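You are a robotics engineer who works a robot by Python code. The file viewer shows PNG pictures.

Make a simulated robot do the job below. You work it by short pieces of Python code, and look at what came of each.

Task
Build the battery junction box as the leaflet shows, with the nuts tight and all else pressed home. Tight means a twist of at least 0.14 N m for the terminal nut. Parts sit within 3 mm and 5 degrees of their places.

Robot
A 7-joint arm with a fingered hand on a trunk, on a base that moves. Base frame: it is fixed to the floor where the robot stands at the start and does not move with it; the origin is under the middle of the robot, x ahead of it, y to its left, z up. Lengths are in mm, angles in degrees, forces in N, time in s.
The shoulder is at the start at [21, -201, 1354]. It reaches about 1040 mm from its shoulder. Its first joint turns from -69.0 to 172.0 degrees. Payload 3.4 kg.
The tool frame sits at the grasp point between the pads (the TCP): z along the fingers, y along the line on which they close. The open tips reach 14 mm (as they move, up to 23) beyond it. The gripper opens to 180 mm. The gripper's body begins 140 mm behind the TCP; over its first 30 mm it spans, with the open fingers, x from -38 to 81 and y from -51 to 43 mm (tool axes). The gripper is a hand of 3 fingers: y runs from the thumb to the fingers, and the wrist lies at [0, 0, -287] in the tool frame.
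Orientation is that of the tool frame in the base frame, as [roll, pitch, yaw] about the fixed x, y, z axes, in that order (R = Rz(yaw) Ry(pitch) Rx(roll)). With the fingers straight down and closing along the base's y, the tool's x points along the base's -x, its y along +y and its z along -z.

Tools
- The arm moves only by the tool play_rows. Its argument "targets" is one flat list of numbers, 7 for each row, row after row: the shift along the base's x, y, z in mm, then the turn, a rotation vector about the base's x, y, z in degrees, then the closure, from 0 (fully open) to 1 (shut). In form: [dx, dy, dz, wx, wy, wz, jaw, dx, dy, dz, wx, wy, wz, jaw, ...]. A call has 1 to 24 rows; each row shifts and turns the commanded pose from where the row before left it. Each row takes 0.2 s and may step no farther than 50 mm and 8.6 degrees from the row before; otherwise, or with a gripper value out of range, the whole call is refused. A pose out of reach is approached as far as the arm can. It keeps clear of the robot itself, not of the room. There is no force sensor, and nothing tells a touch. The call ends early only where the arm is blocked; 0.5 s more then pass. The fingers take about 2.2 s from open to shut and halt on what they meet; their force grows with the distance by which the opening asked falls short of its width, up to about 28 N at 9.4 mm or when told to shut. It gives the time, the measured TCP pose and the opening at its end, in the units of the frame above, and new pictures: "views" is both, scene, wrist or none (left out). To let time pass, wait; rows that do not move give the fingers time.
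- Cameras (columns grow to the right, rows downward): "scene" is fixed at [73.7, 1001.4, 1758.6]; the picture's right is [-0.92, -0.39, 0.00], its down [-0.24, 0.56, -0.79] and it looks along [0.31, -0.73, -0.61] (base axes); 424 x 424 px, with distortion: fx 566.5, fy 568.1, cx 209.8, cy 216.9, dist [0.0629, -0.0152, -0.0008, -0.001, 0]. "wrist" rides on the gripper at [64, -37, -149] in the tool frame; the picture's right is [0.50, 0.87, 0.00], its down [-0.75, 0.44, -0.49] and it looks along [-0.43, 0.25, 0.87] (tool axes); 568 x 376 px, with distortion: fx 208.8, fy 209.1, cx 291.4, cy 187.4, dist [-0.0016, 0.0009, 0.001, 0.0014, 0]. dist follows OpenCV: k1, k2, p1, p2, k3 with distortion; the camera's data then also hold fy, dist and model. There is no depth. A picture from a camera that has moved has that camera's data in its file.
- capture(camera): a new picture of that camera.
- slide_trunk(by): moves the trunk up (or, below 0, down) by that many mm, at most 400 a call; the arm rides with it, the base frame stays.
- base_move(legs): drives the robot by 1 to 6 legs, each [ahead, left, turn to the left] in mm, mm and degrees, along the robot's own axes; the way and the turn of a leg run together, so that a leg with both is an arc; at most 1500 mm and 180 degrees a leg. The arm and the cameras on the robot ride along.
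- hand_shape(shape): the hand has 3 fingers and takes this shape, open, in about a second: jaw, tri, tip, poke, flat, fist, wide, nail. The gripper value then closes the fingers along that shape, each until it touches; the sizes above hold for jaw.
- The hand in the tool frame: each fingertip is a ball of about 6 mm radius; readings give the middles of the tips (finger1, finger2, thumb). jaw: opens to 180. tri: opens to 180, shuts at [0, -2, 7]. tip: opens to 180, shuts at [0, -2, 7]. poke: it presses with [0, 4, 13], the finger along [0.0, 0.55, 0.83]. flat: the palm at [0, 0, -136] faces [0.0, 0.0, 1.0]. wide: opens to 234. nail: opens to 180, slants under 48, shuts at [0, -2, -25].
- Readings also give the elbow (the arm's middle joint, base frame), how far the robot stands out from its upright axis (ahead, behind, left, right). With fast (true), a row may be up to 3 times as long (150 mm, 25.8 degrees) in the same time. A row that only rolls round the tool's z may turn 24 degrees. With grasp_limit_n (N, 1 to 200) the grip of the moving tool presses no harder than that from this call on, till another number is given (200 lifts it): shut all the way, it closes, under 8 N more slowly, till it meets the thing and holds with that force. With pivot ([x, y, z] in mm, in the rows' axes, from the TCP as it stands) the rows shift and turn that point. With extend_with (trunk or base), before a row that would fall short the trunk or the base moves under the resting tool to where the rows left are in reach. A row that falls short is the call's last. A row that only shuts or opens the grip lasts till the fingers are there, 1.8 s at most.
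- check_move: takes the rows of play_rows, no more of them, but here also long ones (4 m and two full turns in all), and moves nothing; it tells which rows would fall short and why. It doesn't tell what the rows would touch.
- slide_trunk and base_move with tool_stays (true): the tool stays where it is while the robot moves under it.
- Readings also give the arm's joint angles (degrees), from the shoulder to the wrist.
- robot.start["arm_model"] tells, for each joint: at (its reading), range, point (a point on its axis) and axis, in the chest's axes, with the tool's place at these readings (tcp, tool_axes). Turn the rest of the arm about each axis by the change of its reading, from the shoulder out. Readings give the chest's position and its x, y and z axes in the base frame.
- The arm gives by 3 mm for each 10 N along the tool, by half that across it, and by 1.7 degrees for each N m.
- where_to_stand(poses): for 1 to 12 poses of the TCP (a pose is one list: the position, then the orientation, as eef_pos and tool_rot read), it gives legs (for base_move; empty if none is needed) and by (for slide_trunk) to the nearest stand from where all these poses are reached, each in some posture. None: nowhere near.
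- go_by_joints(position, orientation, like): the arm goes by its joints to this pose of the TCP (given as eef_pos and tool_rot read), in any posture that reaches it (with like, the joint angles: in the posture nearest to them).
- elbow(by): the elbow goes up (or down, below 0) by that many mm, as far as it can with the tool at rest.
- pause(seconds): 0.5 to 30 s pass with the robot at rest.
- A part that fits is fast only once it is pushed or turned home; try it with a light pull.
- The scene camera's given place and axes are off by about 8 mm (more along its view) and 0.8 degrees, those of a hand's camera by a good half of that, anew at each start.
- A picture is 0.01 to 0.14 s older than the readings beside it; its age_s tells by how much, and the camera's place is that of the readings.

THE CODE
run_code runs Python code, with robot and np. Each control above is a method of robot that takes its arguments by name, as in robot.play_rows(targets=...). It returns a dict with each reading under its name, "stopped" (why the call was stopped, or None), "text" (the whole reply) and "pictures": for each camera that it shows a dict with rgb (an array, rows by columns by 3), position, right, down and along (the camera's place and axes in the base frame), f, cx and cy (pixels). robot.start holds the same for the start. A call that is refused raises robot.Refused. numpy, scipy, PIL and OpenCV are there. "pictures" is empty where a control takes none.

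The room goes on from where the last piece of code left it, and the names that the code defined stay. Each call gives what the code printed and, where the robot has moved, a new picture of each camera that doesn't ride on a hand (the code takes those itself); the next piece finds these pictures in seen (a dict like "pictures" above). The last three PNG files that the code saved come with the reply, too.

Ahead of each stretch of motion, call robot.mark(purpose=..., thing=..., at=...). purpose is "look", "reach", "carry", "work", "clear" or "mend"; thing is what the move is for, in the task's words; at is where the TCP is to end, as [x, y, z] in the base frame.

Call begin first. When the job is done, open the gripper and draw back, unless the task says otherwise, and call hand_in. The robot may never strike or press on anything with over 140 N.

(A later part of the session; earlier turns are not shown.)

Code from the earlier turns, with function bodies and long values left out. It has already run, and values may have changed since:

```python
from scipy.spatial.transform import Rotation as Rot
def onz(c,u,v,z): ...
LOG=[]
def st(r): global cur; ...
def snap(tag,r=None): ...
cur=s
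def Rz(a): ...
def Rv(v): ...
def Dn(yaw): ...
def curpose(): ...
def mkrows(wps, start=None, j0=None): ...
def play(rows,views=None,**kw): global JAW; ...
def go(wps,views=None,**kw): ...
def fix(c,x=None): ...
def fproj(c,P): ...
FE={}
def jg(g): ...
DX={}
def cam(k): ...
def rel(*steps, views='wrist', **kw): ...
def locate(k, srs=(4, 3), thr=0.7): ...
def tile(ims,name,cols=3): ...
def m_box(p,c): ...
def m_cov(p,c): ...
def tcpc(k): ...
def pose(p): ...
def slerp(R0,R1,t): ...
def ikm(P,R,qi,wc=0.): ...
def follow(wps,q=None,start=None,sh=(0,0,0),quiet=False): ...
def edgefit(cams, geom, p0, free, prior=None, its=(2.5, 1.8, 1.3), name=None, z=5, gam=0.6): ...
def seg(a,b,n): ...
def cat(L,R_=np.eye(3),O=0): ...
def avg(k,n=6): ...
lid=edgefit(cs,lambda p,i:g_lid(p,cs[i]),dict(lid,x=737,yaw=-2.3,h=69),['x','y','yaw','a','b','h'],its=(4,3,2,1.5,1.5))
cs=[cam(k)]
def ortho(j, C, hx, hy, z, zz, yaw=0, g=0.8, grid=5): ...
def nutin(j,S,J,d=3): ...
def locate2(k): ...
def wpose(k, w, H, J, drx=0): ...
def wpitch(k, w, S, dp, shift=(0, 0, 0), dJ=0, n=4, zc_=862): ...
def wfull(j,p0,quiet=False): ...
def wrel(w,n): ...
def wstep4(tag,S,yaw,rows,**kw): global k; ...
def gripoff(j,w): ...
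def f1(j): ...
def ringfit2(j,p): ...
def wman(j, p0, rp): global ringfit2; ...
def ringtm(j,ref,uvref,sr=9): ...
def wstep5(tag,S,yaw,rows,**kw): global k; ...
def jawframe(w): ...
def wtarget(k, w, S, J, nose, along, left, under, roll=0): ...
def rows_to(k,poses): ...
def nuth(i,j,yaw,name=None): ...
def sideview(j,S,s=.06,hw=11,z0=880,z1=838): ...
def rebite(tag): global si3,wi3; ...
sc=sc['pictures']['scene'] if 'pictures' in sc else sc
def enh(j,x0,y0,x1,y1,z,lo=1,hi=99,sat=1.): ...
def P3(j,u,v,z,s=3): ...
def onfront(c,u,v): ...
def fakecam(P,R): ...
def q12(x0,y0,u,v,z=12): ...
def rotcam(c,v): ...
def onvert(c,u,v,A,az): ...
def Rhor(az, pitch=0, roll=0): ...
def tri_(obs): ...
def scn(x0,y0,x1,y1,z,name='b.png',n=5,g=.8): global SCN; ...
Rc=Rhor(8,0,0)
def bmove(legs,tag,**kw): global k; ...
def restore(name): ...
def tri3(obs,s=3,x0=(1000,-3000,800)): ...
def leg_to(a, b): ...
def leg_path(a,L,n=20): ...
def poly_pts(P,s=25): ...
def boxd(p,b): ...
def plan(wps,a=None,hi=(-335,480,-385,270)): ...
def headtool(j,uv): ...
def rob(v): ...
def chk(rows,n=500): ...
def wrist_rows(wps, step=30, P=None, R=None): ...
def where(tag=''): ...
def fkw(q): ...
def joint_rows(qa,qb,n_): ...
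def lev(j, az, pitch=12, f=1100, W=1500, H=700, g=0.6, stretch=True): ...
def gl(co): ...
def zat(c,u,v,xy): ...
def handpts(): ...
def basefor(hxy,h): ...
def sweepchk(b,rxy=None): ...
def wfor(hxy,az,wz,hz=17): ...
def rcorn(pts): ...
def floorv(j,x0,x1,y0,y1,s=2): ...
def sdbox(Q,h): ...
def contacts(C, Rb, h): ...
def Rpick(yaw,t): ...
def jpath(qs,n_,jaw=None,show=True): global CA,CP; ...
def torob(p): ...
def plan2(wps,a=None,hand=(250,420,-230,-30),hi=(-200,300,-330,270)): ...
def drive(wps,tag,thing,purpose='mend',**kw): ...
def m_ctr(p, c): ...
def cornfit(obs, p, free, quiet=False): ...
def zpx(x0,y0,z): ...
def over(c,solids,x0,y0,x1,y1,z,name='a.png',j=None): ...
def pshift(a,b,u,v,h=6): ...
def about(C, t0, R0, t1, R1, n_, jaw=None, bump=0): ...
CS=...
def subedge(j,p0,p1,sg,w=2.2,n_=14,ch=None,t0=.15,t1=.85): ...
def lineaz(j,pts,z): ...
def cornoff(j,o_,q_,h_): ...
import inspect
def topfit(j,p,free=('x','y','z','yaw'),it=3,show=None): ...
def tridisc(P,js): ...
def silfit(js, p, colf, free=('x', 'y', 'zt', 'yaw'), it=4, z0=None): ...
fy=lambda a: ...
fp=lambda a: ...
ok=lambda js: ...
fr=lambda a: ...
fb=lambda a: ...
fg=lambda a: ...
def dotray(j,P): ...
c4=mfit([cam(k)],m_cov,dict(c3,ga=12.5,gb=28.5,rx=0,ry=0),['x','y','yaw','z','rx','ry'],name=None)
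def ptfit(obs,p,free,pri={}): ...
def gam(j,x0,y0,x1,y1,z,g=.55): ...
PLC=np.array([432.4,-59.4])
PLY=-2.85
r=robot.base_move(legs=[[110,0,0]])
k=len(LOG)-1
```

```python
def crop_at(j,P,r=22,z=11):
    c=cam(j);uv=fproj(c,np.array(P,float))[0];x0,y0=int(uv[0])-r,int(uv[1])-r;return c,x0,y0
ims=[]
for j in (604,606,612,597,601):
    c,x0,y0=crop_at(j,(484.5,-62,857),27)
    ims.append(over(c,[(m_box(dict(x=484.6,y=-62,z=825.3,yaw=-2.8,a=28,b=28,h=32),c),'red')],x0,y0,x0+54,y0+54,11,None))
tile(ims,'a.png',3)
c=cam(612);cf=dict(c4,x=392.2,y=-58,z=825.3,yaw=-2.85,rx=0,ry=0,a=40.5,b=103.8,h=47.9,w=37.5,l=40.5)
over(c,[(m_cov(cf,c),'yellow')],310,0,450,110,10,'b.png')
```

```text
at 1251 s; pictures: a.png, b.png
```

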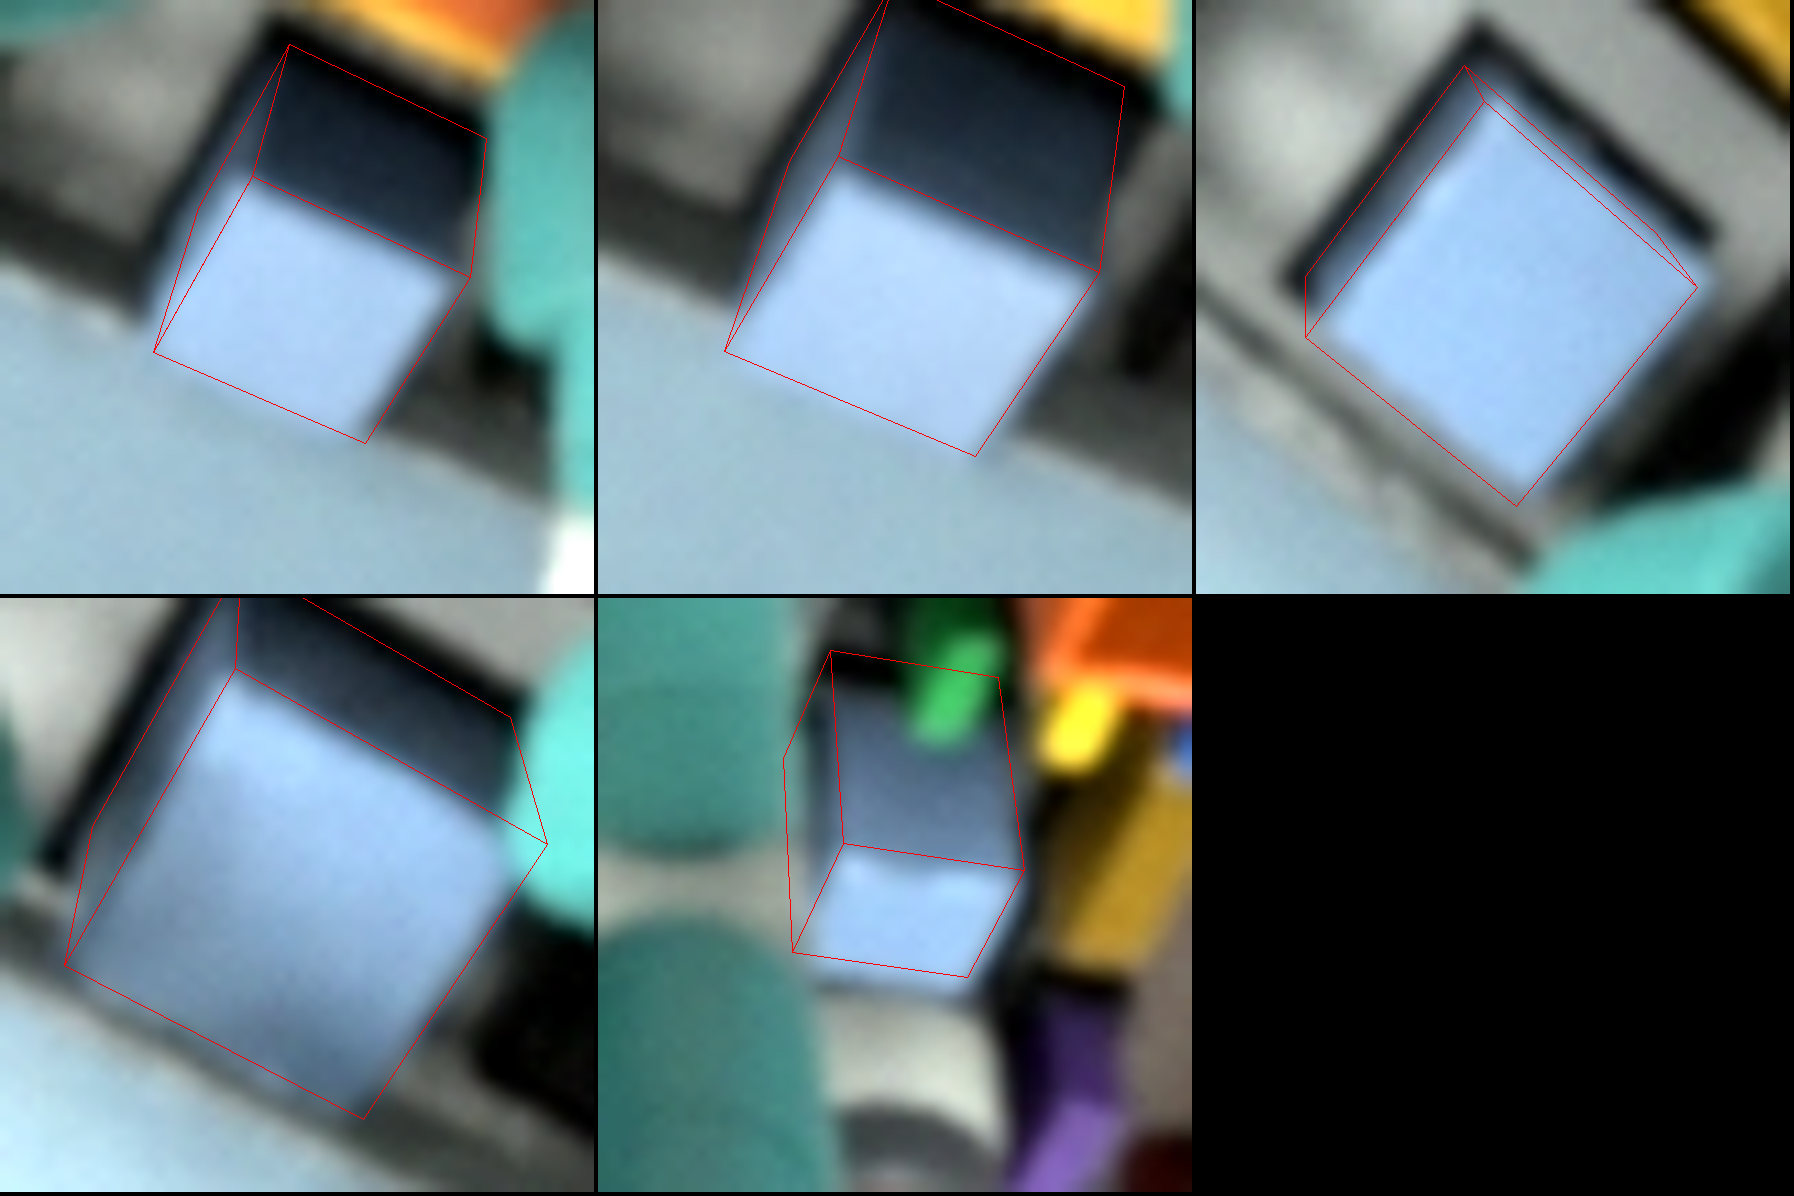

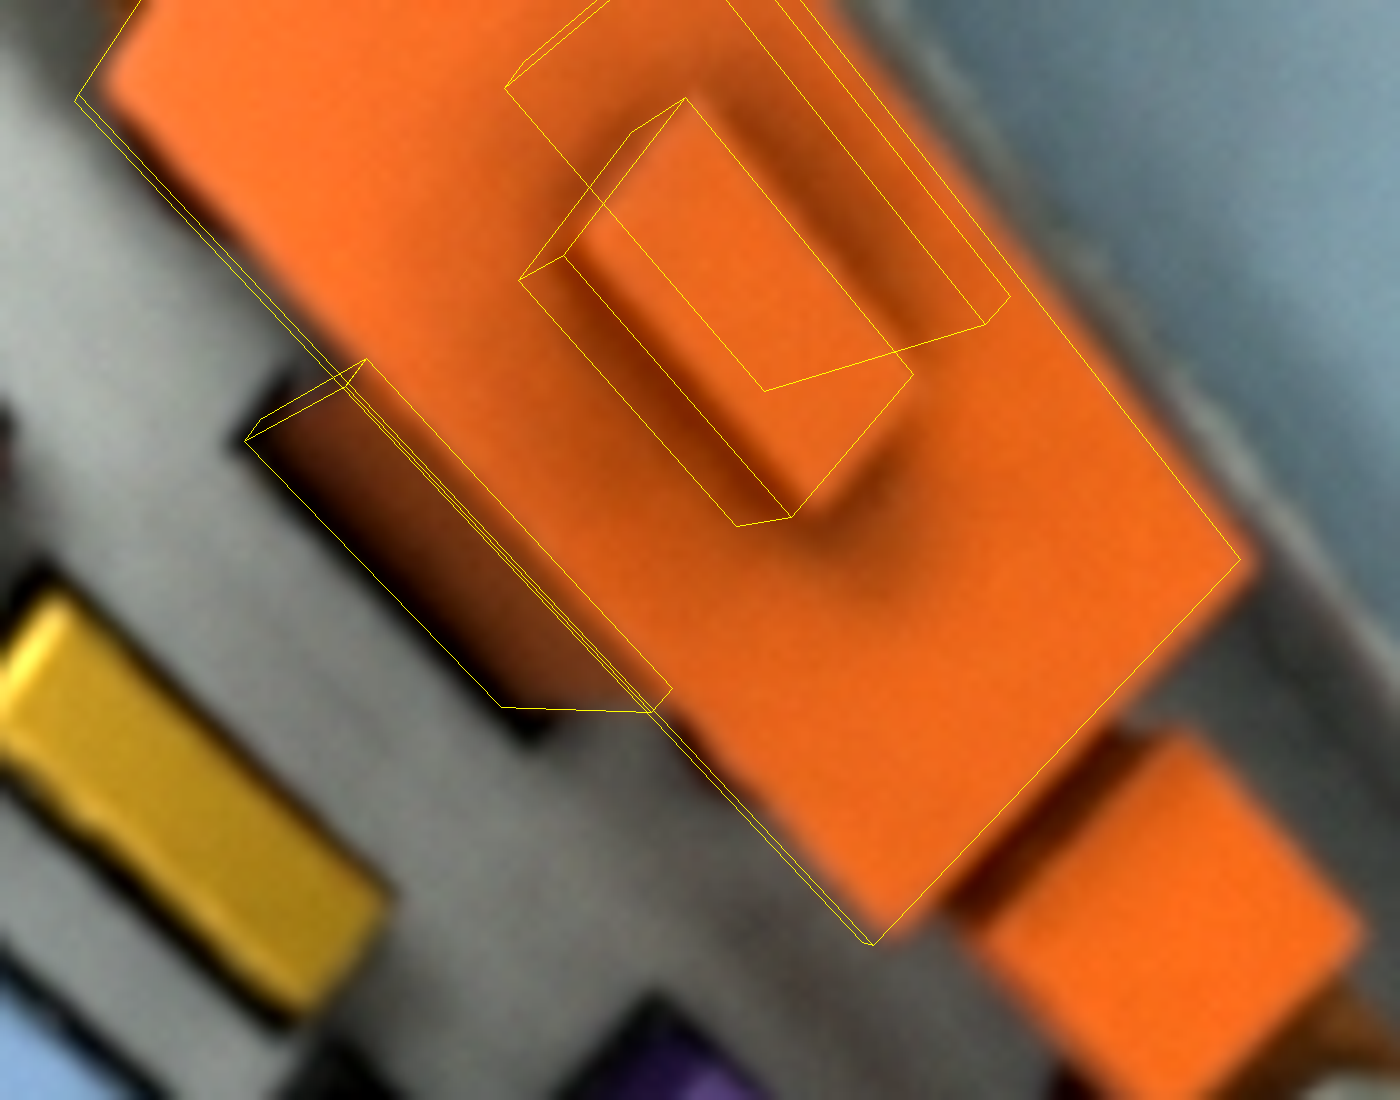

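```python
print({n:np.round(F['P']).tolist() for n,F in FE.items() if F.get('until',999)>612})
for j in (597,604,606,612):
    locate(j,(6,3))
    if j in DX: print('   tcp',tcpc(j)[0].round(1),'reading',LOG[j]['eef'],'cam shift',(cam(j)['position']-fix(LOG[j])['position']).round(1), 'at plate', (onz(cam(j),291,120,840)-onz(fix(LOG[j]),291,120,840)).round(1))
```

```text
{'tabR': [422.0, -219.0, 825.0], 'tabL': [442.0, 99.0, 824.0], 'hole1': [557.0, -29.0, 821.0], 'hole2': [632.0, -40.0, 821.0], 'nut2': [603.0, -179.0, 824.0], 'nut3': [595.0, -249.0, 824.0], 'nut1': [308.0, -273.0, 824.0], 'cube': [339.0, -518.0, 840.0], 'stripb': [404.0, -273.0, 821.0], 'bh1': [467.0, 306.0, 824.0], 'bh2': [412.0, 347.0, 824.0], 'open': [320.0, -301.0, 821.0], 'pk1': [438.0, 20.0, 827.0], 'pk3': [487.0, -63.0, 829.0], 'pk6': [420.0, -168.0, 828.0], 'bus': [439.0, 323.0, 833.0], 'slot1': [373.0, 405.0, 830.0], 'slot2': [370.0, 360.0, 830.0], 'label': [700.0, -68.0, 890.0], 'label2': [692.0, -150.0, 888.0], 'lhole': [786.0, -257.0, 887.0], 'lf0': [665.0, 80.0, 863.0], 'lf1': [667.0, 179.0, 859.0], 'lf2': [710.0, 73.0, 943.0], 'lf3': [717.0, 177.0, 947.0], 'lf6': [716.0, 273.0, 936.0], 'lf8': [678.0, 381.0, 860.0], 'lf9': [756.0, 269.0, 1014.0], 'lf12': [693.0, 129.0, 909.0], 'lf13': [693.0, 226.0, 899.0], 'lf14': [697.0, 322.0, 906.0], 'fh1': [591.0, 318.0, 837.0], 'pc0': [413.0, -40.0, 827.0], 'pc1': [411.0, -80.0, 828.0], 'pc2': [376.0, -35.0, 827.0], 'pc3': [374.0, -77.0, 827.0], 'pc4': [438.0, 40.0, 827.0], 'pc5': [436.0, -4.0, 828.0], 'pc8': [469.0, -48.0, 828.0], 'pc9': [469.0, -76.0, 829.0], 'strip2': [369.0, 232.0, 822.0], 'slot4': [370.0, 266.0, 829.0], 'stud1': [397.0, 54.0, 868.0], 'stud2': [393.0, -15.0, 864.0], 'post1': [400.0, 51.0, 859.0], 'post2': [395.0, -17.0, 851.0], 'orB2':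 [478.0, 44.0, 877.0], 'cornerLF': [519.0, 81.0, 823.0], 'cornerLN': [358.0, 76.0, 840.0]}
locate 597 [0.2, -0.03, -0.21, 0.0, 0.02, 0.09] lf0:0.2 lf1:0.0 pc0:0.2 pc1:1.0 pc2:2.5 pc9:0.6 stud1:2.6 stud2:3.4 cornerLN:0.1
   tcp [485.1 -63.6 882.9] reading [484.6 -63.8 882.5] cam shift [-0.2  0.1  0.2] at plate [-0.3  0.3  0. ]
locate 604 [-0.31, 0.15, 1.3, -0.1, 0.12, -0.05] tabR:0.2 stripb:0.7 slot1:0.1 slot2:0.1 lhole:0.2 lf1:0.1 pc5:0.6 pc9:0.1 strip2:0.6 slot4:0.6 stud1:1.4 orB2:0.4
   tcp [389.6 -64.8 935. ] reading [391.3 -65.4 935.7] cam shift [ 0.8  0.1 -1.1] at plate [0.8 0.5 0. ]
locate 606 [-0.69, -0.48, -0.77, -0.03, -0.01, -0.02] tabR:0.3 stripb:0.9 lhole:0.2 lf1:0.1 pc9:0.2 strip2:0.3 slot4:0.2 orB2:0.5
   tcp [392.6 -63.2 890.9] reading [393.8 -62.3 891. ] cam shift [-0.4 -1.   0.4] at plate [-0.2 -0.9  0. ]
locate 612 [-1.71, 0.07, 1.07, -0.07, -0.01, -0.02] pk1:0.9 lhole:0.3 lf1:0.3 lf12:0.2 lf13:0.3 pc0:0.3 pc1:0.8 pc5:0.9 pc8:0.9 pc9:0.8 strip2:0.4 slot4:0.2 stud1:2.4 cornerLN:0.1
   tcp [515.5 -66.7 950.8] reading [515.3 -65.2 950.9] cam shift [ 1.5 -1.1 -0.9] at plate [ 1.6 -1.   0. ]
at 1251 s; pictures: none, as the robot has not moved
```

```python
RL=Dn(267);robot.mark(purpose='reach',thing='lid',at=[741,-154,936])
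rows=mkrows([((741,-154,940),RL,jg(36))])+[[0]*6+[jg(36)]]
if chk(rows):
    r=play(rows,'wrist');snap('over lid handle',r);k=len(LOG)-1;avg(k,3)
    gam(k,0,0,568,376,3,.7).save('a.png')
    locate(k,(6,3))
    tile([ortho(k,(739.4,-155.6),100,160,4,887.1,yaw=-3.06,g=.5,grid=10)],'b.png',1)
```

```text
11 every row is in reach
fingertips at the last pose, as now bent (base frame): [[728.0, -173.0, 934.0], [730.0, -135.0, 934.0], [762.0, -156.0, 934.0]]
t 1253.4 pos [742.0, -153.9, 940.3] rot [-180.0, -0.2, -92.9] gap 35.4 stop None q [67.2, 27.4, -78.2, 63.4, 71.0, -81.9, -141.1]
   tips [[22.1, 11.1, 6.8], [-20.7, 11.5, 6.1], [0.8, -23.6, 7.3]]
pic 613 over lid handle [ 774.7 -220.3 1089.3]
locate 613 [-0.6, -0.47, 0.12, 0.04, -0.1, -0.09] stripb:0.2 stud1:0.4 orB2:0.7
at 1253 s; pictures: scene, a.png, b.png
```

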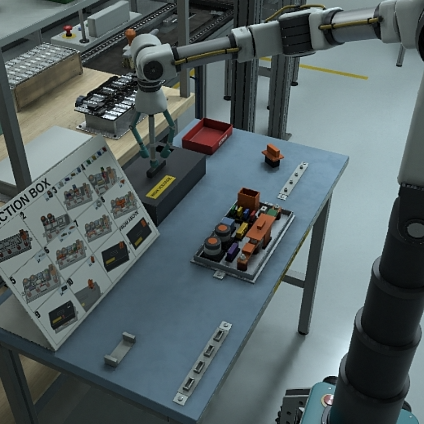

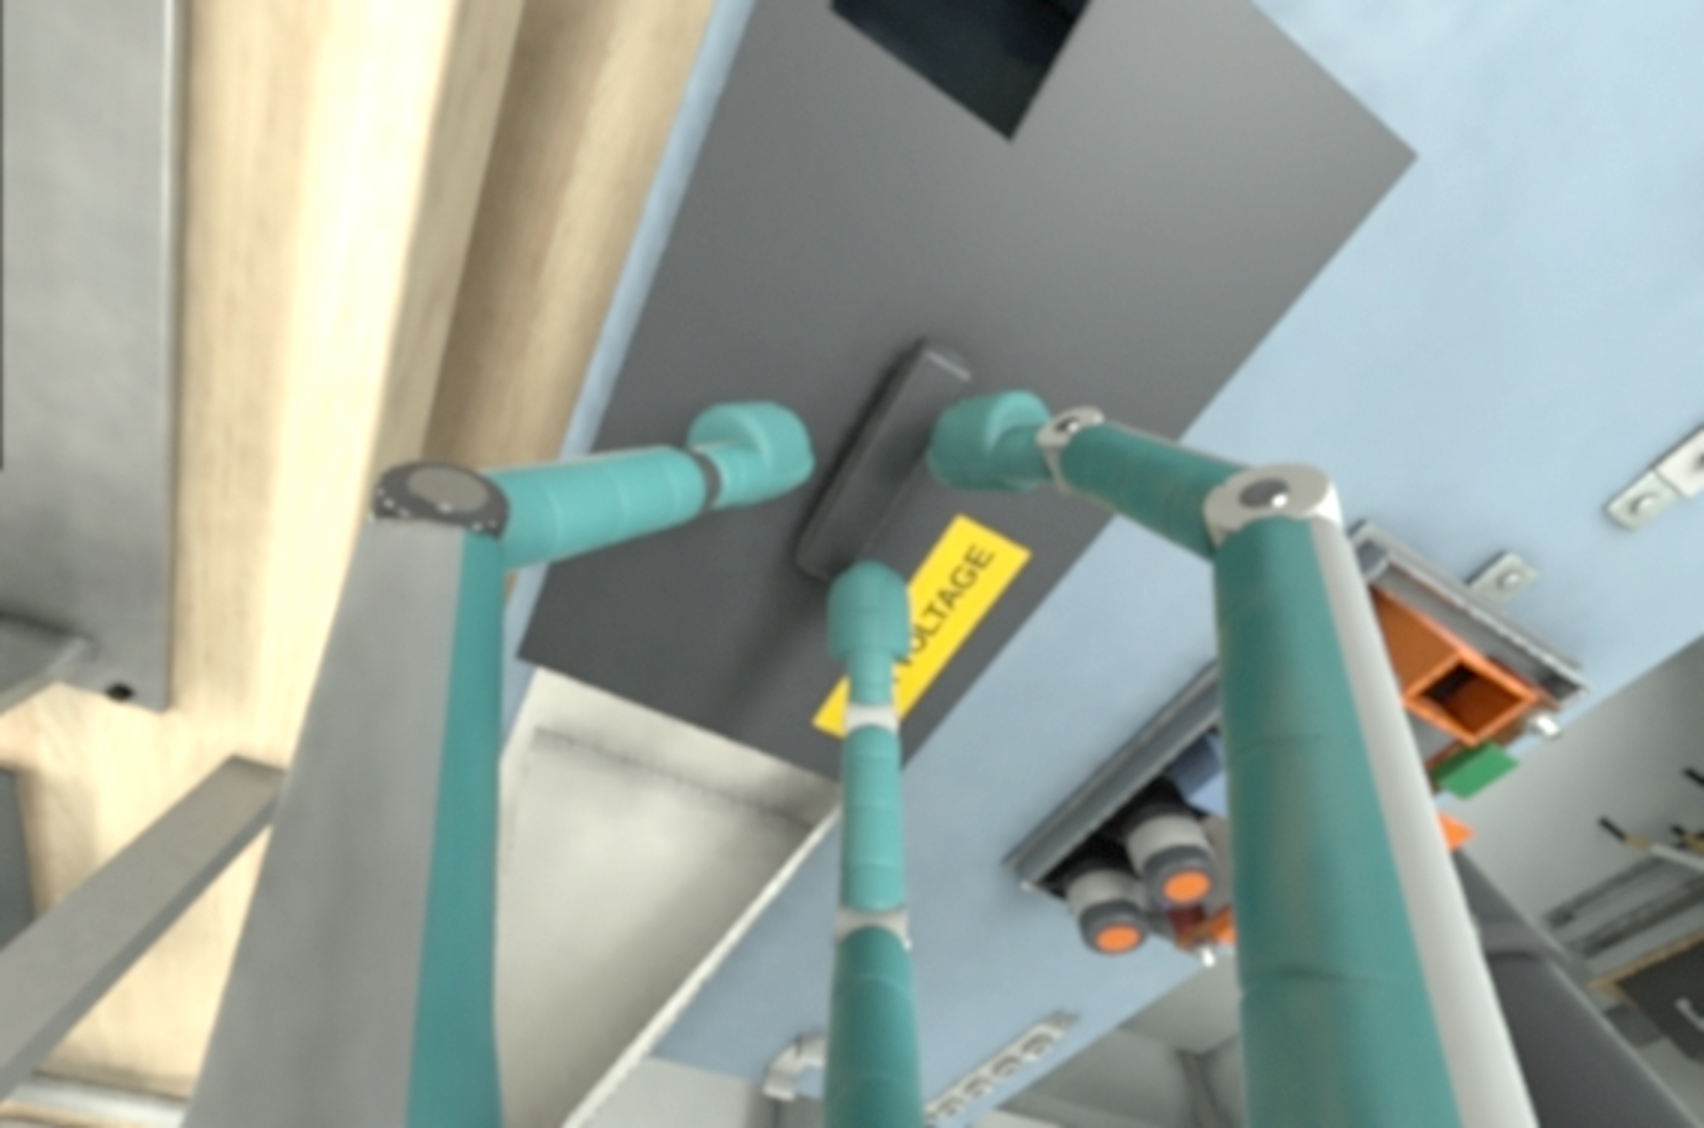

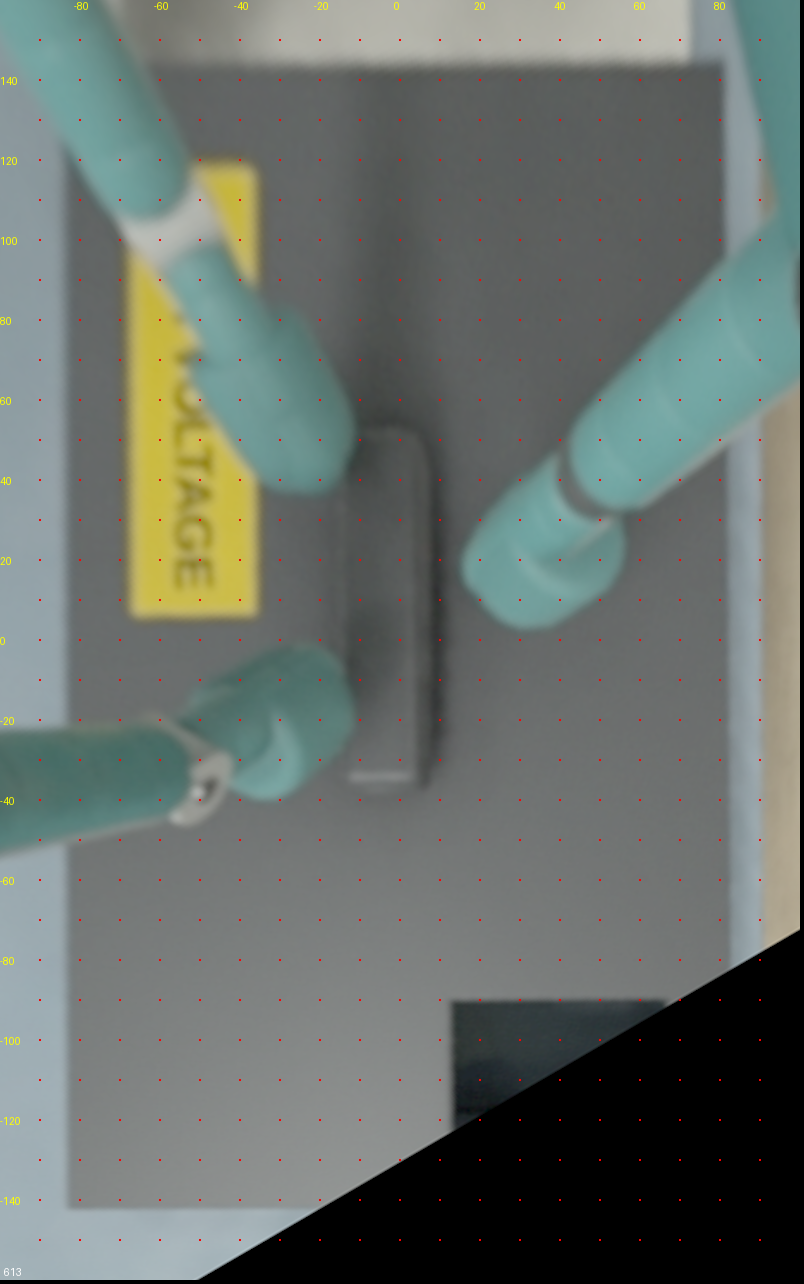

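```python
def g_top(p,i):
    R_,O=pose(p);a,b,h=p['a']/2,p['b']/2,p['h']
    L=[seg((-a,-b+4,h),(-a,b-4,h),60),seg((a,-b+4,h),(a,b-4,h),60),seg((-a+4,-b,h),(a-4,-b,h),40),seg((-a+4,b,h),(a-4,b,h),30)]
    L+=[seg((p['hu0']+2,p['hv1'],h),(p['hu1']-2,p['hv1'],h),16),seg((p['hu0'],p['hv1']-2,h),(p['hu0'],p['hv1']-32,h),12)]
    L+=[seg((p['lu0'],p['lv0']+3,h),(p['lu0'],p['lv1']-3,h),24),seg((p['lu1'],p['lv0']+3,h),(p['lu1'],p['lv1']-3,h),24),seg((p['lu0']+3,p['lv0'],h),(p['lu1']-3,p['lv0'],h),10)]
    return cat(L,R_,O)
lt=dict(lid,x=739,y=-154.6,a=166,b=286,hu0=13.3,hu1=67,hv1=-91,lu0=-67.5,lu1=-35,lv0=5,lv1=118.5)
lt=edgefit([cam(k)],g_top,lt,['x','y','yaw','a','b','hu0','hv1','lu0','lu1','lv0'],name='c.png',z=3)
lt2=edgefit([cam(k)],g_top,dict(lt,a=166,b=286),['x','y','z','yaw','rx','ry'])
off_=tcpc(k)[0]-cur['eef_pos'];print(off_)
tg=np.array([lt['x'],lt['y'],903.5])+RL@[0,4.6,0]-[.6,-.4,0]
robot.mark(purpose='reach',thing='lid',at=[float(v) for v in tg])
r=go([(tg+[0,0,22],RL,jg(42)),(tg,RL,None,11),(tg,RL,None)],'wrist');snap('round lid handle',r);k=len(LOG)-1
lt3=edgefit([cam(k)],g_top,lt,['x','y','yaw'])
p_,R_=curpose();print('in tool',(R_.T@(np.array([lt3['x'],lt3['y'],887.1])-p_)).round(1))
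gam(k,180,80,400,240,7,.8).save('a.png')
```

```text
x=738.77(0.06) y=-154.41(0.08) yaw=-2.82(0.05) a=165.97(0.11) b=286.51(0.17) hu0=12.98(0.13) hv1=-91.31(0.11) lu0=-66.47(0.14) lu1=-35.05(0.17) lv0=5.10(0.17) med 0.05
x=738.94(0.11) y=-154.58(0.06) z=819.74(0.10) yaw=-2.75(0.03) rx=-0.17(0.07) ry=-0.23(0.14) med 0.06
[ 0.1 -1.3 -1.2]
t 1254.5 pos [732.0, -154.5, 902.5] rot [-180.0, -0.1, -92.9] gap 42.0 stop None q [64.3, 26.8, -78.6, 62.1, 69.7, -78.9, -141.4]
   tips [[23.7, 14.2, 6.9], [-24.3, 14.4, 7.3], [0.0, -27.9, 7.2]]
pic 614 round lid handle [ 767.5 -221.2 1053.2]
x=738.93(0.07) y=-154.87(0.12) yaw=-2.79(0.07) med 0.05
in tool [-0.  -6.9 15.4]
at 1254 s; pictures: scene, c.png, a.png
```

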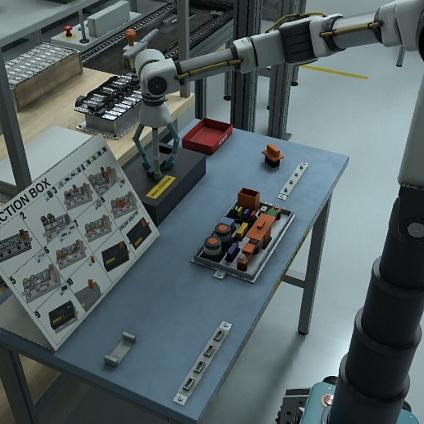

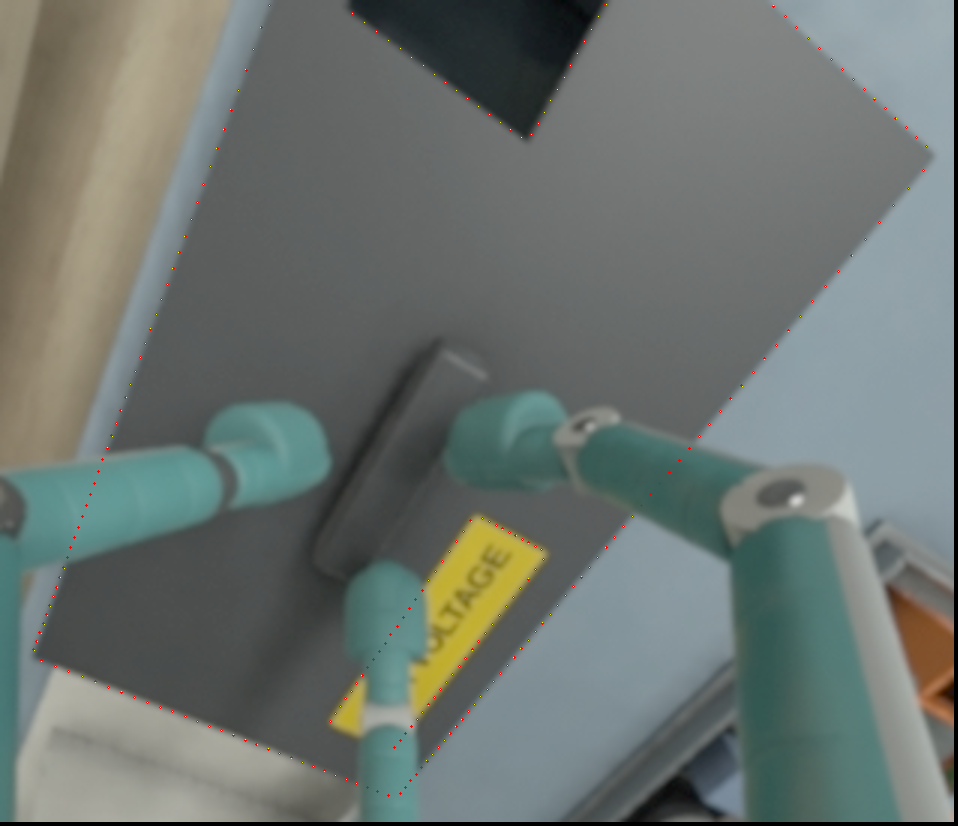

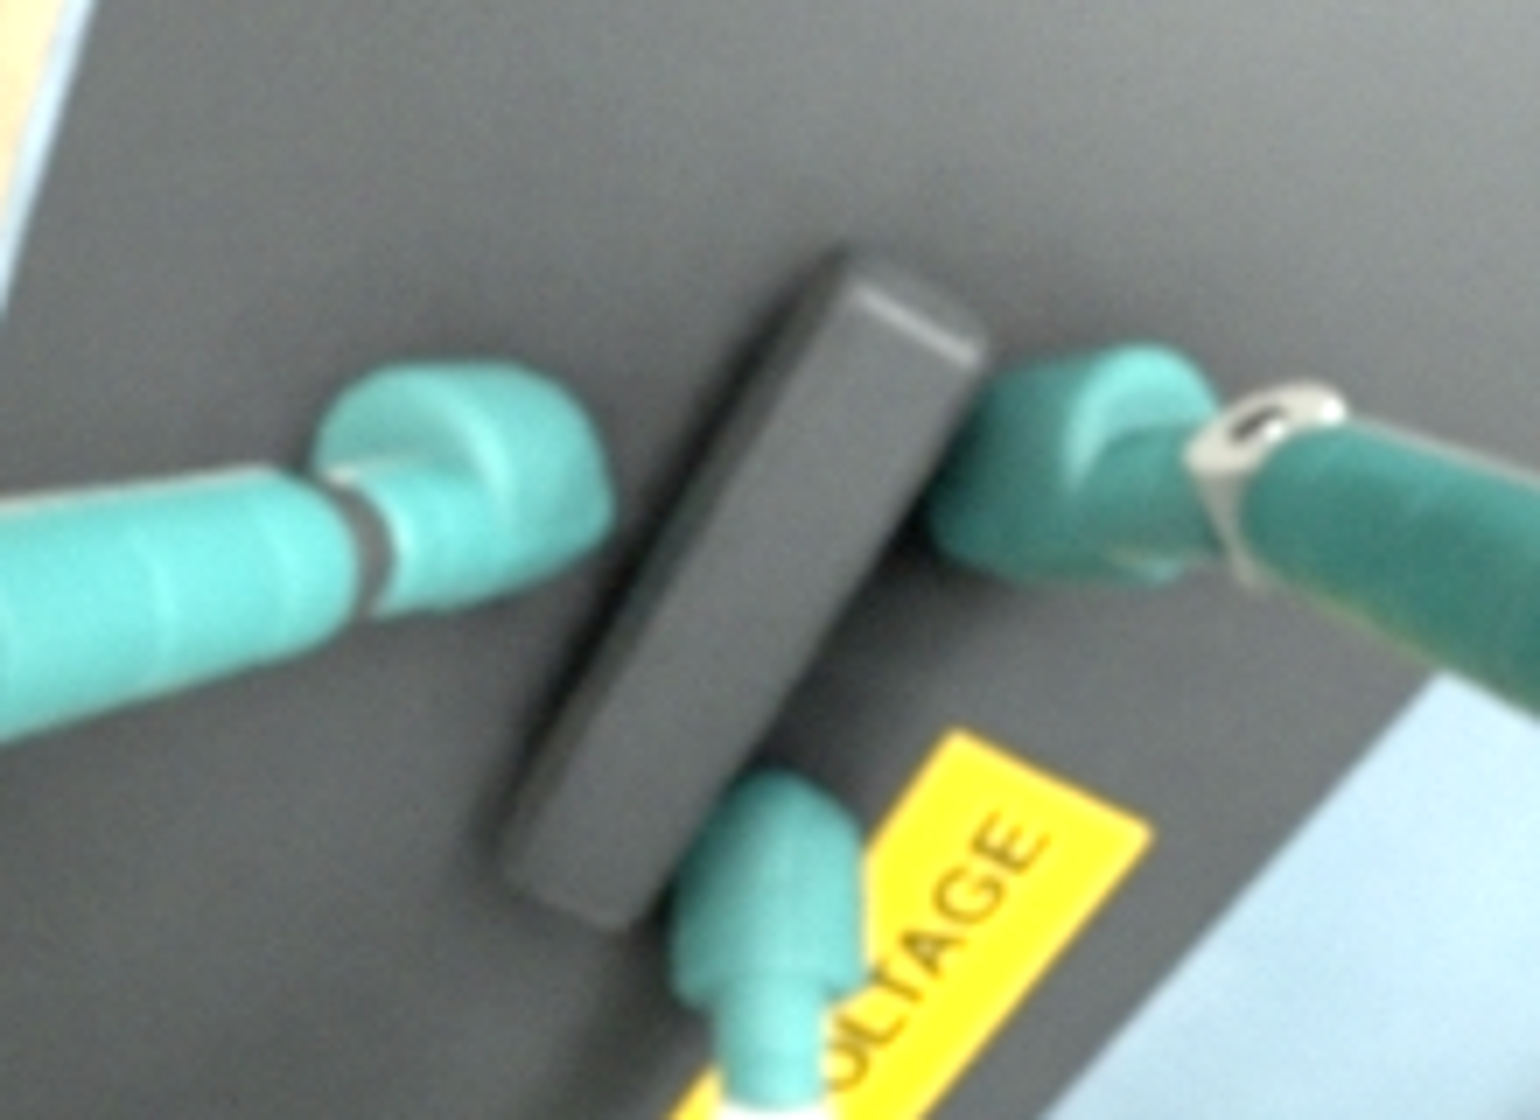

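```python
r=rel((0.5,0,0,0,jg(28),1),(0,0,0,0,jg(16),1),(0,0,0),(0,0,0),grasp_limit_n=16);snap('lid gripped',r);k=len(LOG)-1
lt4=edgefit([cam(k)],g_top,lt3,['x','y','z','yaw','rx','ry'])
robot.mark(purpose='carry',thing='lid',at=[427.5,-59,908.5])
r=rel((0,0,6,0,None,2),(-2,0,14,0,None,2),(0,0,0));snap('lid lifted',r);k=len(LOG)-1
def lidfit(k,ref,kref,name=None):
    # start from the same pose in the camera as in picture kref
    a,b=cam(kref),cam(k);T_=Rc(b).T@Rc(a);R_,O=pose(ref);R2=T_@R_;O2=b['position']+T_@(O-a['position'])
    yw=np.degrees(np.arctan2(R2[1,0],R2[0,0]));v=Rot.from_matrix(Rz(-yw)@R2).as_rotvec(degrees=True)
    return edgefit([b],g_top,dict(ref,x=O2[0],y=O2[1],z=O2[2],yaw=yw+v[2],rx=v[0],ry=v[1]),['x','y','z','yaw','rx','ry'],its=(5,3,1.8,1.3),name=name,z=3)
lt5=lidfit(k,lt4,k-1,'c.png')
```

```text
t 1256.5 pos [732.5, -154.9, 902.7] rot [-179.9, -0.1, -92.9] gap 23.5 stop None q [64.3, 26.7, -78.7, 61.8, 69.6, -78.7, -141.5]
   tips [[5.8, 7.3, 3.9], [-6.0, 7.2, 3.7], [0.2, -19.2, 5.5]]
pic 615 lid gripped [ 766.1 -220.  1051.9]
x=738.42(0.09) y=-153.79(0.05) z=819.95(0.09) yaw=-2.97(0.03) rx=0.01(0.05) ry=0.28(0.12) med 0.04
t 1258.7 pos [730.8, -154.8, 923.5] rot [-180.0, -0.1, -92.9] gap 22.5 stop None q [65.9, 28.7, -79.3, 66.0, 70.8, -80.4, -139.5]
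   tips [[4.9, 7.7, 4.1], [-4.8, 6.3, 4.2], [0.2, -19.2, 5.5]]
pic 616 lid lifted [ 763.9 -220.3 1071.8]
x=732.70(0.08) y=-155.86(0.05) z=839.79(0.08) yaw=-2.77(0.03) rx=-1.44(0.05) ry=2.63(0.12) med 0.04
at 1259 s; pictures: scene, c.png
```

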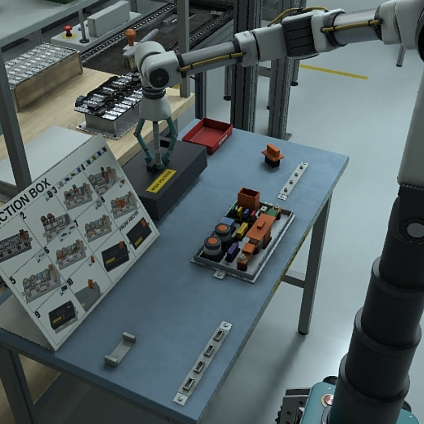

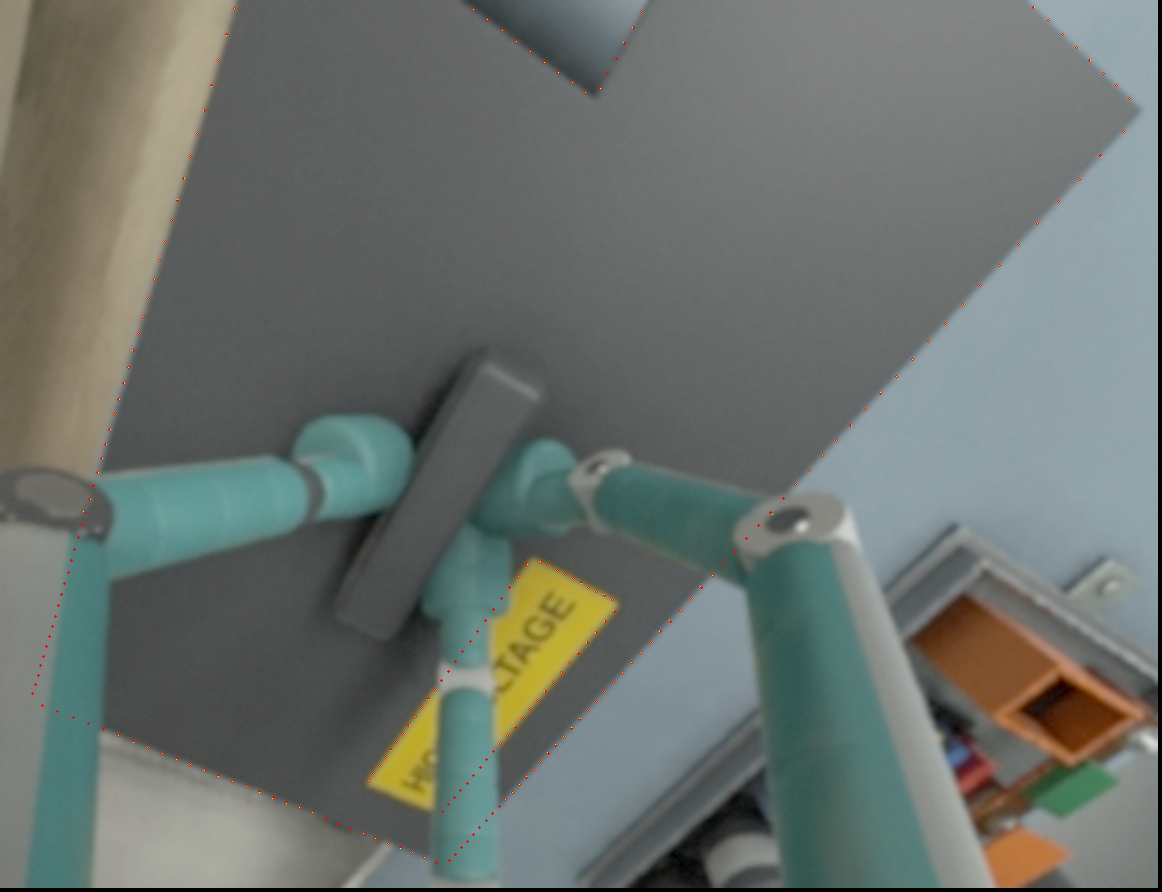

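```python
def lidmove(p,Ot,yaw=PLY):
    # shift and turn of the TCP that bring the lid from pose p to a level pose at Ot
    R_,O=pose(p);T_=Rz(yaw)@R_.T;tc=tcpc(k)[0];return np.array(Ot,float)+T_@(tc-O)-tc,Rot.from_matrix(T_).as_rotvec(degrees=True)
d_,w_=lidmove(lt5,[PLC[0]-1,PLC[1]+1,897]);print(d_,w_)
p_,R_=curpose();R2=Rv(w_)@R_;tg=p_+d_
rows=mkrows([(p_+[-3,0,15],None,None,15),((720,-155,985),slerp(R_,R2,.5),None,25),((700,-155,993),R2,None,25),((560,-145,993),R2,None,36),((470,-92,992),R2,None,36),(tg+[12,-10,8],R2,None,25),(tg,R2,None,10),(tg,R2,None)])
if chk(rows):
    r=play(rows,'wrist');snap('lid over plate',r);k=len(LOG)-1;avg(k,3)
    lt6=lidfit(k,lt5,k-1,'c.png');gam(k,0,0,568,376,3,.7).save('a.png')
```

```text
[-305.2   95.6   57. ] [ 1.3 -2.7 -0.1]
17 every row is in reach
fingertips at the last pose, as now bent (base frame): [[418.0, -64.0, 976.0], [419.0, -54.0, 977.0], [443.0, -60.0, 976.0]]
t 1263.0 pos [424.2, -57.5, 980.3] rot [-177.4, 1.7, -93.0] gap 22.2 stop None q [53.0, 50.9, -81.7, 137.7, 56.5, -91.1, -92.1]
   tips [[3.5, 7.3, 4.0], [-4.4, 8.4, 4.8], [-0.2, -17.2, 5.8]]
pic 617 lid over plate [ 451.5 -127.5 1128.9]
x=429.98(0.08) y=-57.33(0.06) z=897.45(0.08) yaw=-3.03(0.03) rx=-0.54(0.05) ry=0.31(0.12) med 0.05
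at 1263 s; pictures: scene, c.png, a.png
```

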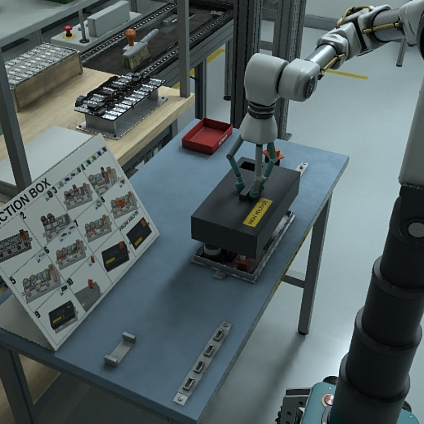

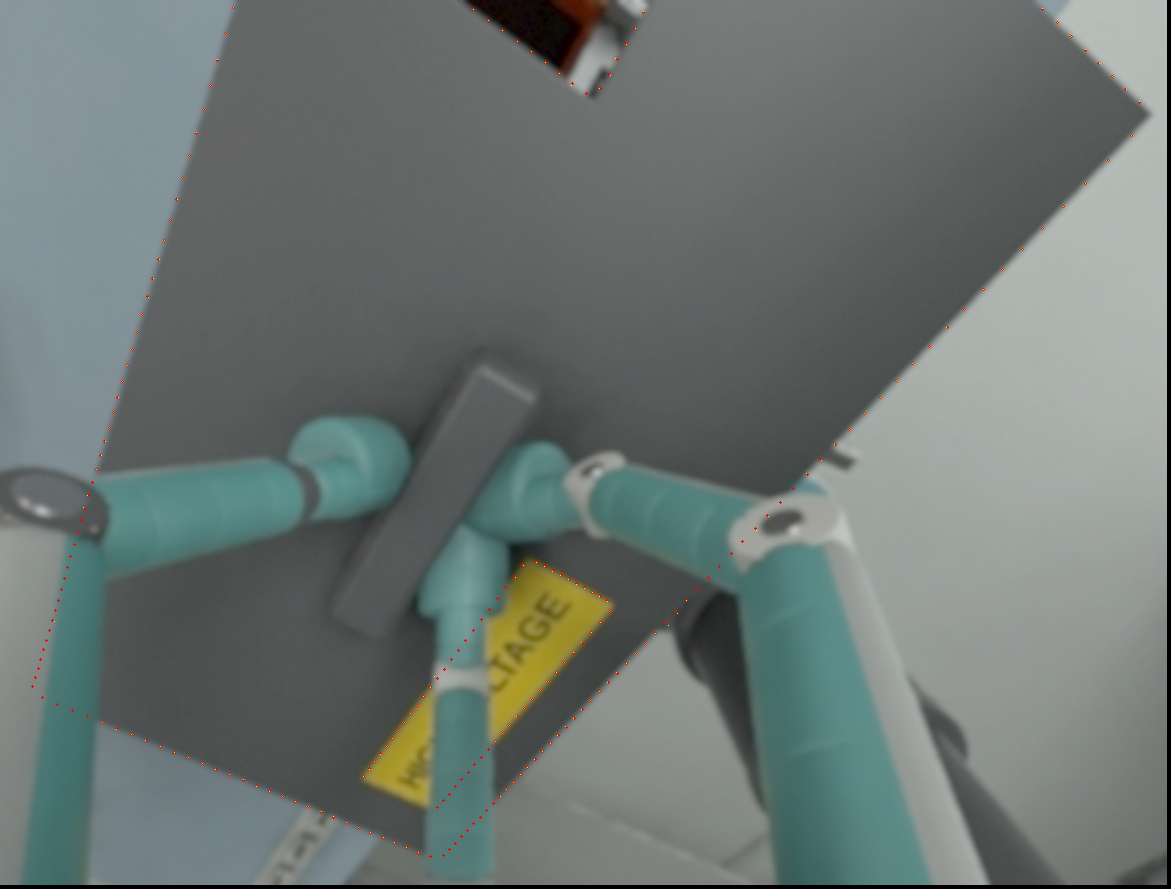

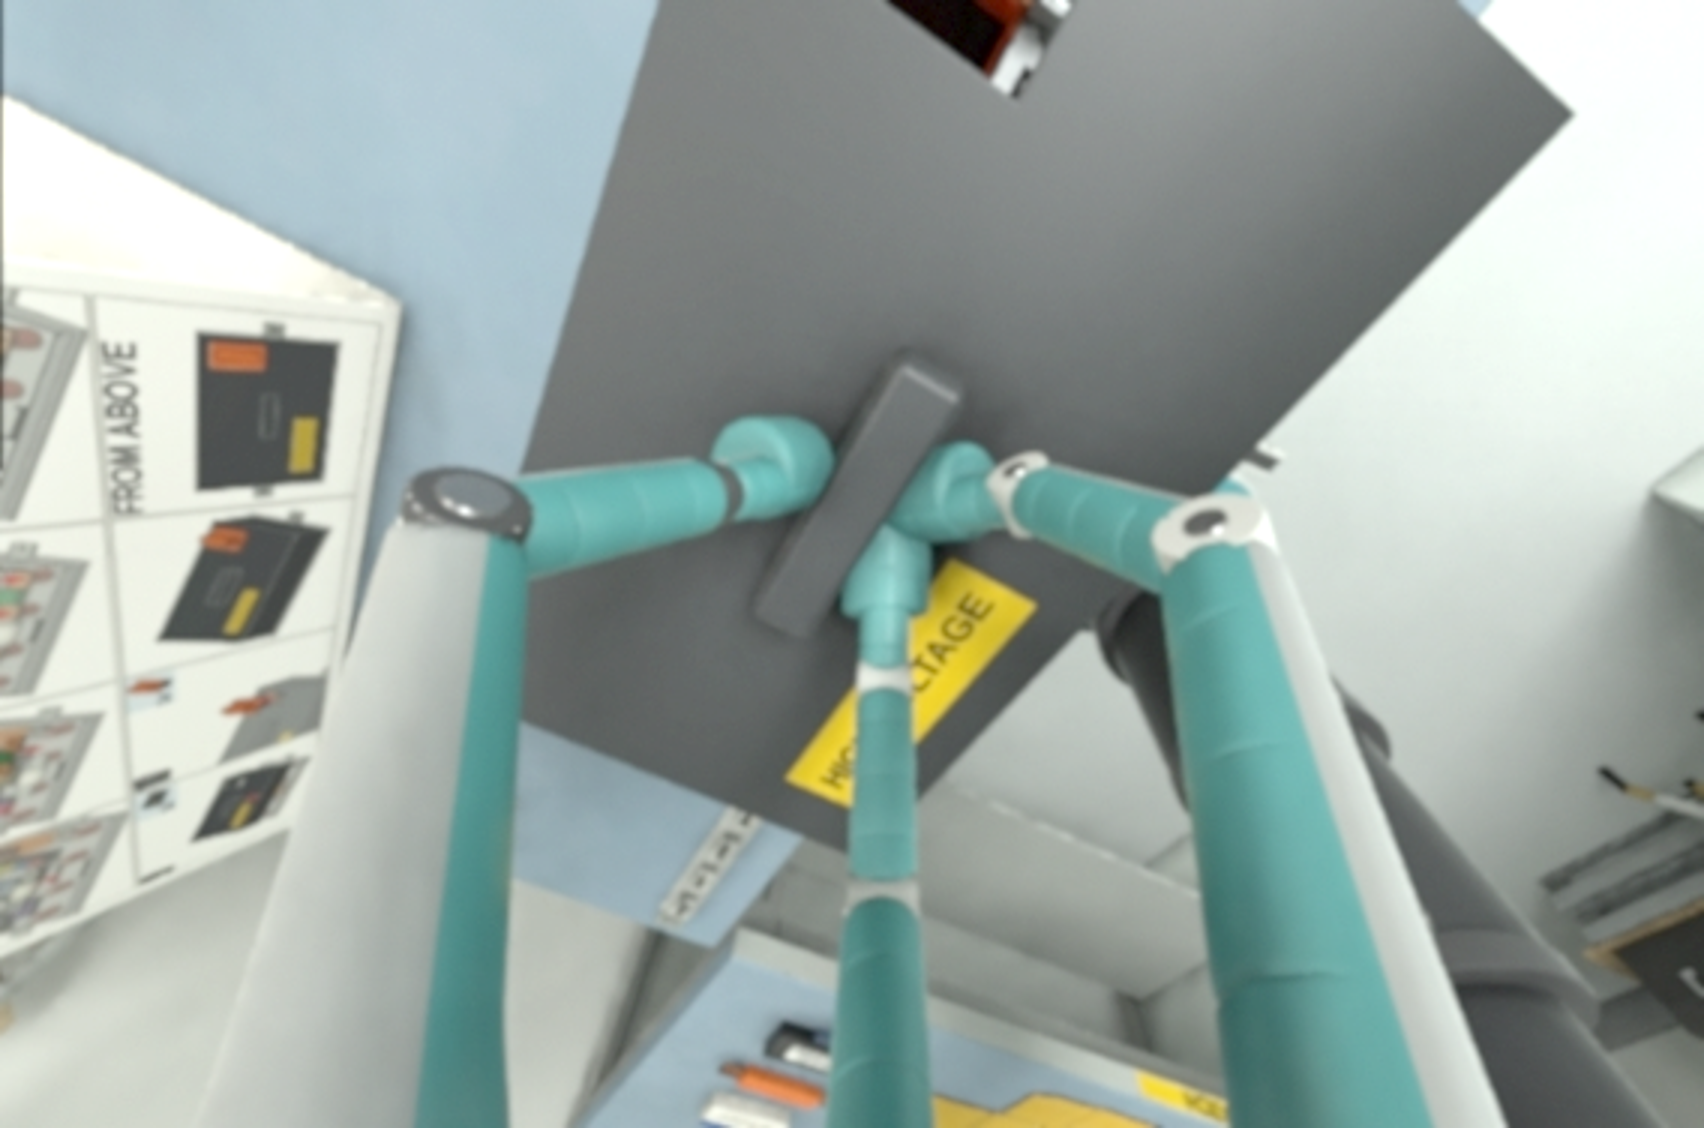

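```python
locate(k,(6,3));lt6c=lidfit(k,lt6,k) if False else None
c=cam(k);print('shift',(onz(c,291,160,900)-onz(fix(LOG[k]),291,160,900)).round(1));DX.pop(k,None)
d_,w_=lidmove(lt6,[PLC[0]-1.3,PLC[1]+1.3,846.5]);print(d_,w_)
r=rel((d_[0],d_[1],-14,w_,None,1),(0,0,d_[2]+14+6,0,None,2),(0,0,-6,0,None,1),(0,0,0));snap('lid above rim',r);k=len(LOG)-1;avg(k,4)
lt7=lidfit(k,lt6,k-1);locate(k,(6,3));lt7c=lidfit(k,lt6,k-1)
gam(k,270,0,380,60,14,.6).save('a.png')
acc=np.mean([robot.capture(camera='scene')['pictures']['scene']['rgb'].astype('f4') for i in range(6)],0);SA=dict(sc,rgb=acc.astype('u1'))
gam(SA,180,170,310,290,10,.7).save('b.png')
```

```text
locate 617 [0.13, -0.45, -1.83, -0.01, -0.07, 0.08] slot1:0.1 slot2:0.3 lf0:0.2 lf1:0.3 lf8:0.2 lf13:0.5
shift [ 0.4 -0.5  0. ]
[  0.6  -1.5 -51. ] [ 0.5 -0.3  0.2]
t 1264.3 pos [424.9, -61.3, 929.6] rot [-177.1, 2.1, -92.9] gap 22.2 stop None q [48.6, 50.4, -84.8, 133.0, 49.6, -86.0, -94.2]
   tips [[3.5, 7.3, 4.0], [-4.4, 8.4, 4.8], [-0.2, -17.2, 5.8]]
pic 618 lid above rim [ 451.3 -130.8 1078. ]
x=430.82(0.08) y=-59.74(0.05) z=846.73(0.07) yaw=-3.02(0.03) rx=-0.50(0.04) ry=0.16(0.10) med 0.05
locate 618 [0.05, -0.55, -2.46, 0.05, 0.01, -0.01] slot1:0.3 slot2:0.2 lf0:0.1 lf1:0.4 lf8:0.1 strip2:0.1 slot4:0.2
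x=431.53(0.08) y=-61.52(0.05) z=848.52(0.07) yaw=-3.01(0.03) rx=-0.54(0.04) ry=0.13(0.10) med 0.05
at 1264 s; pictures: scene, a.png, b.png
```

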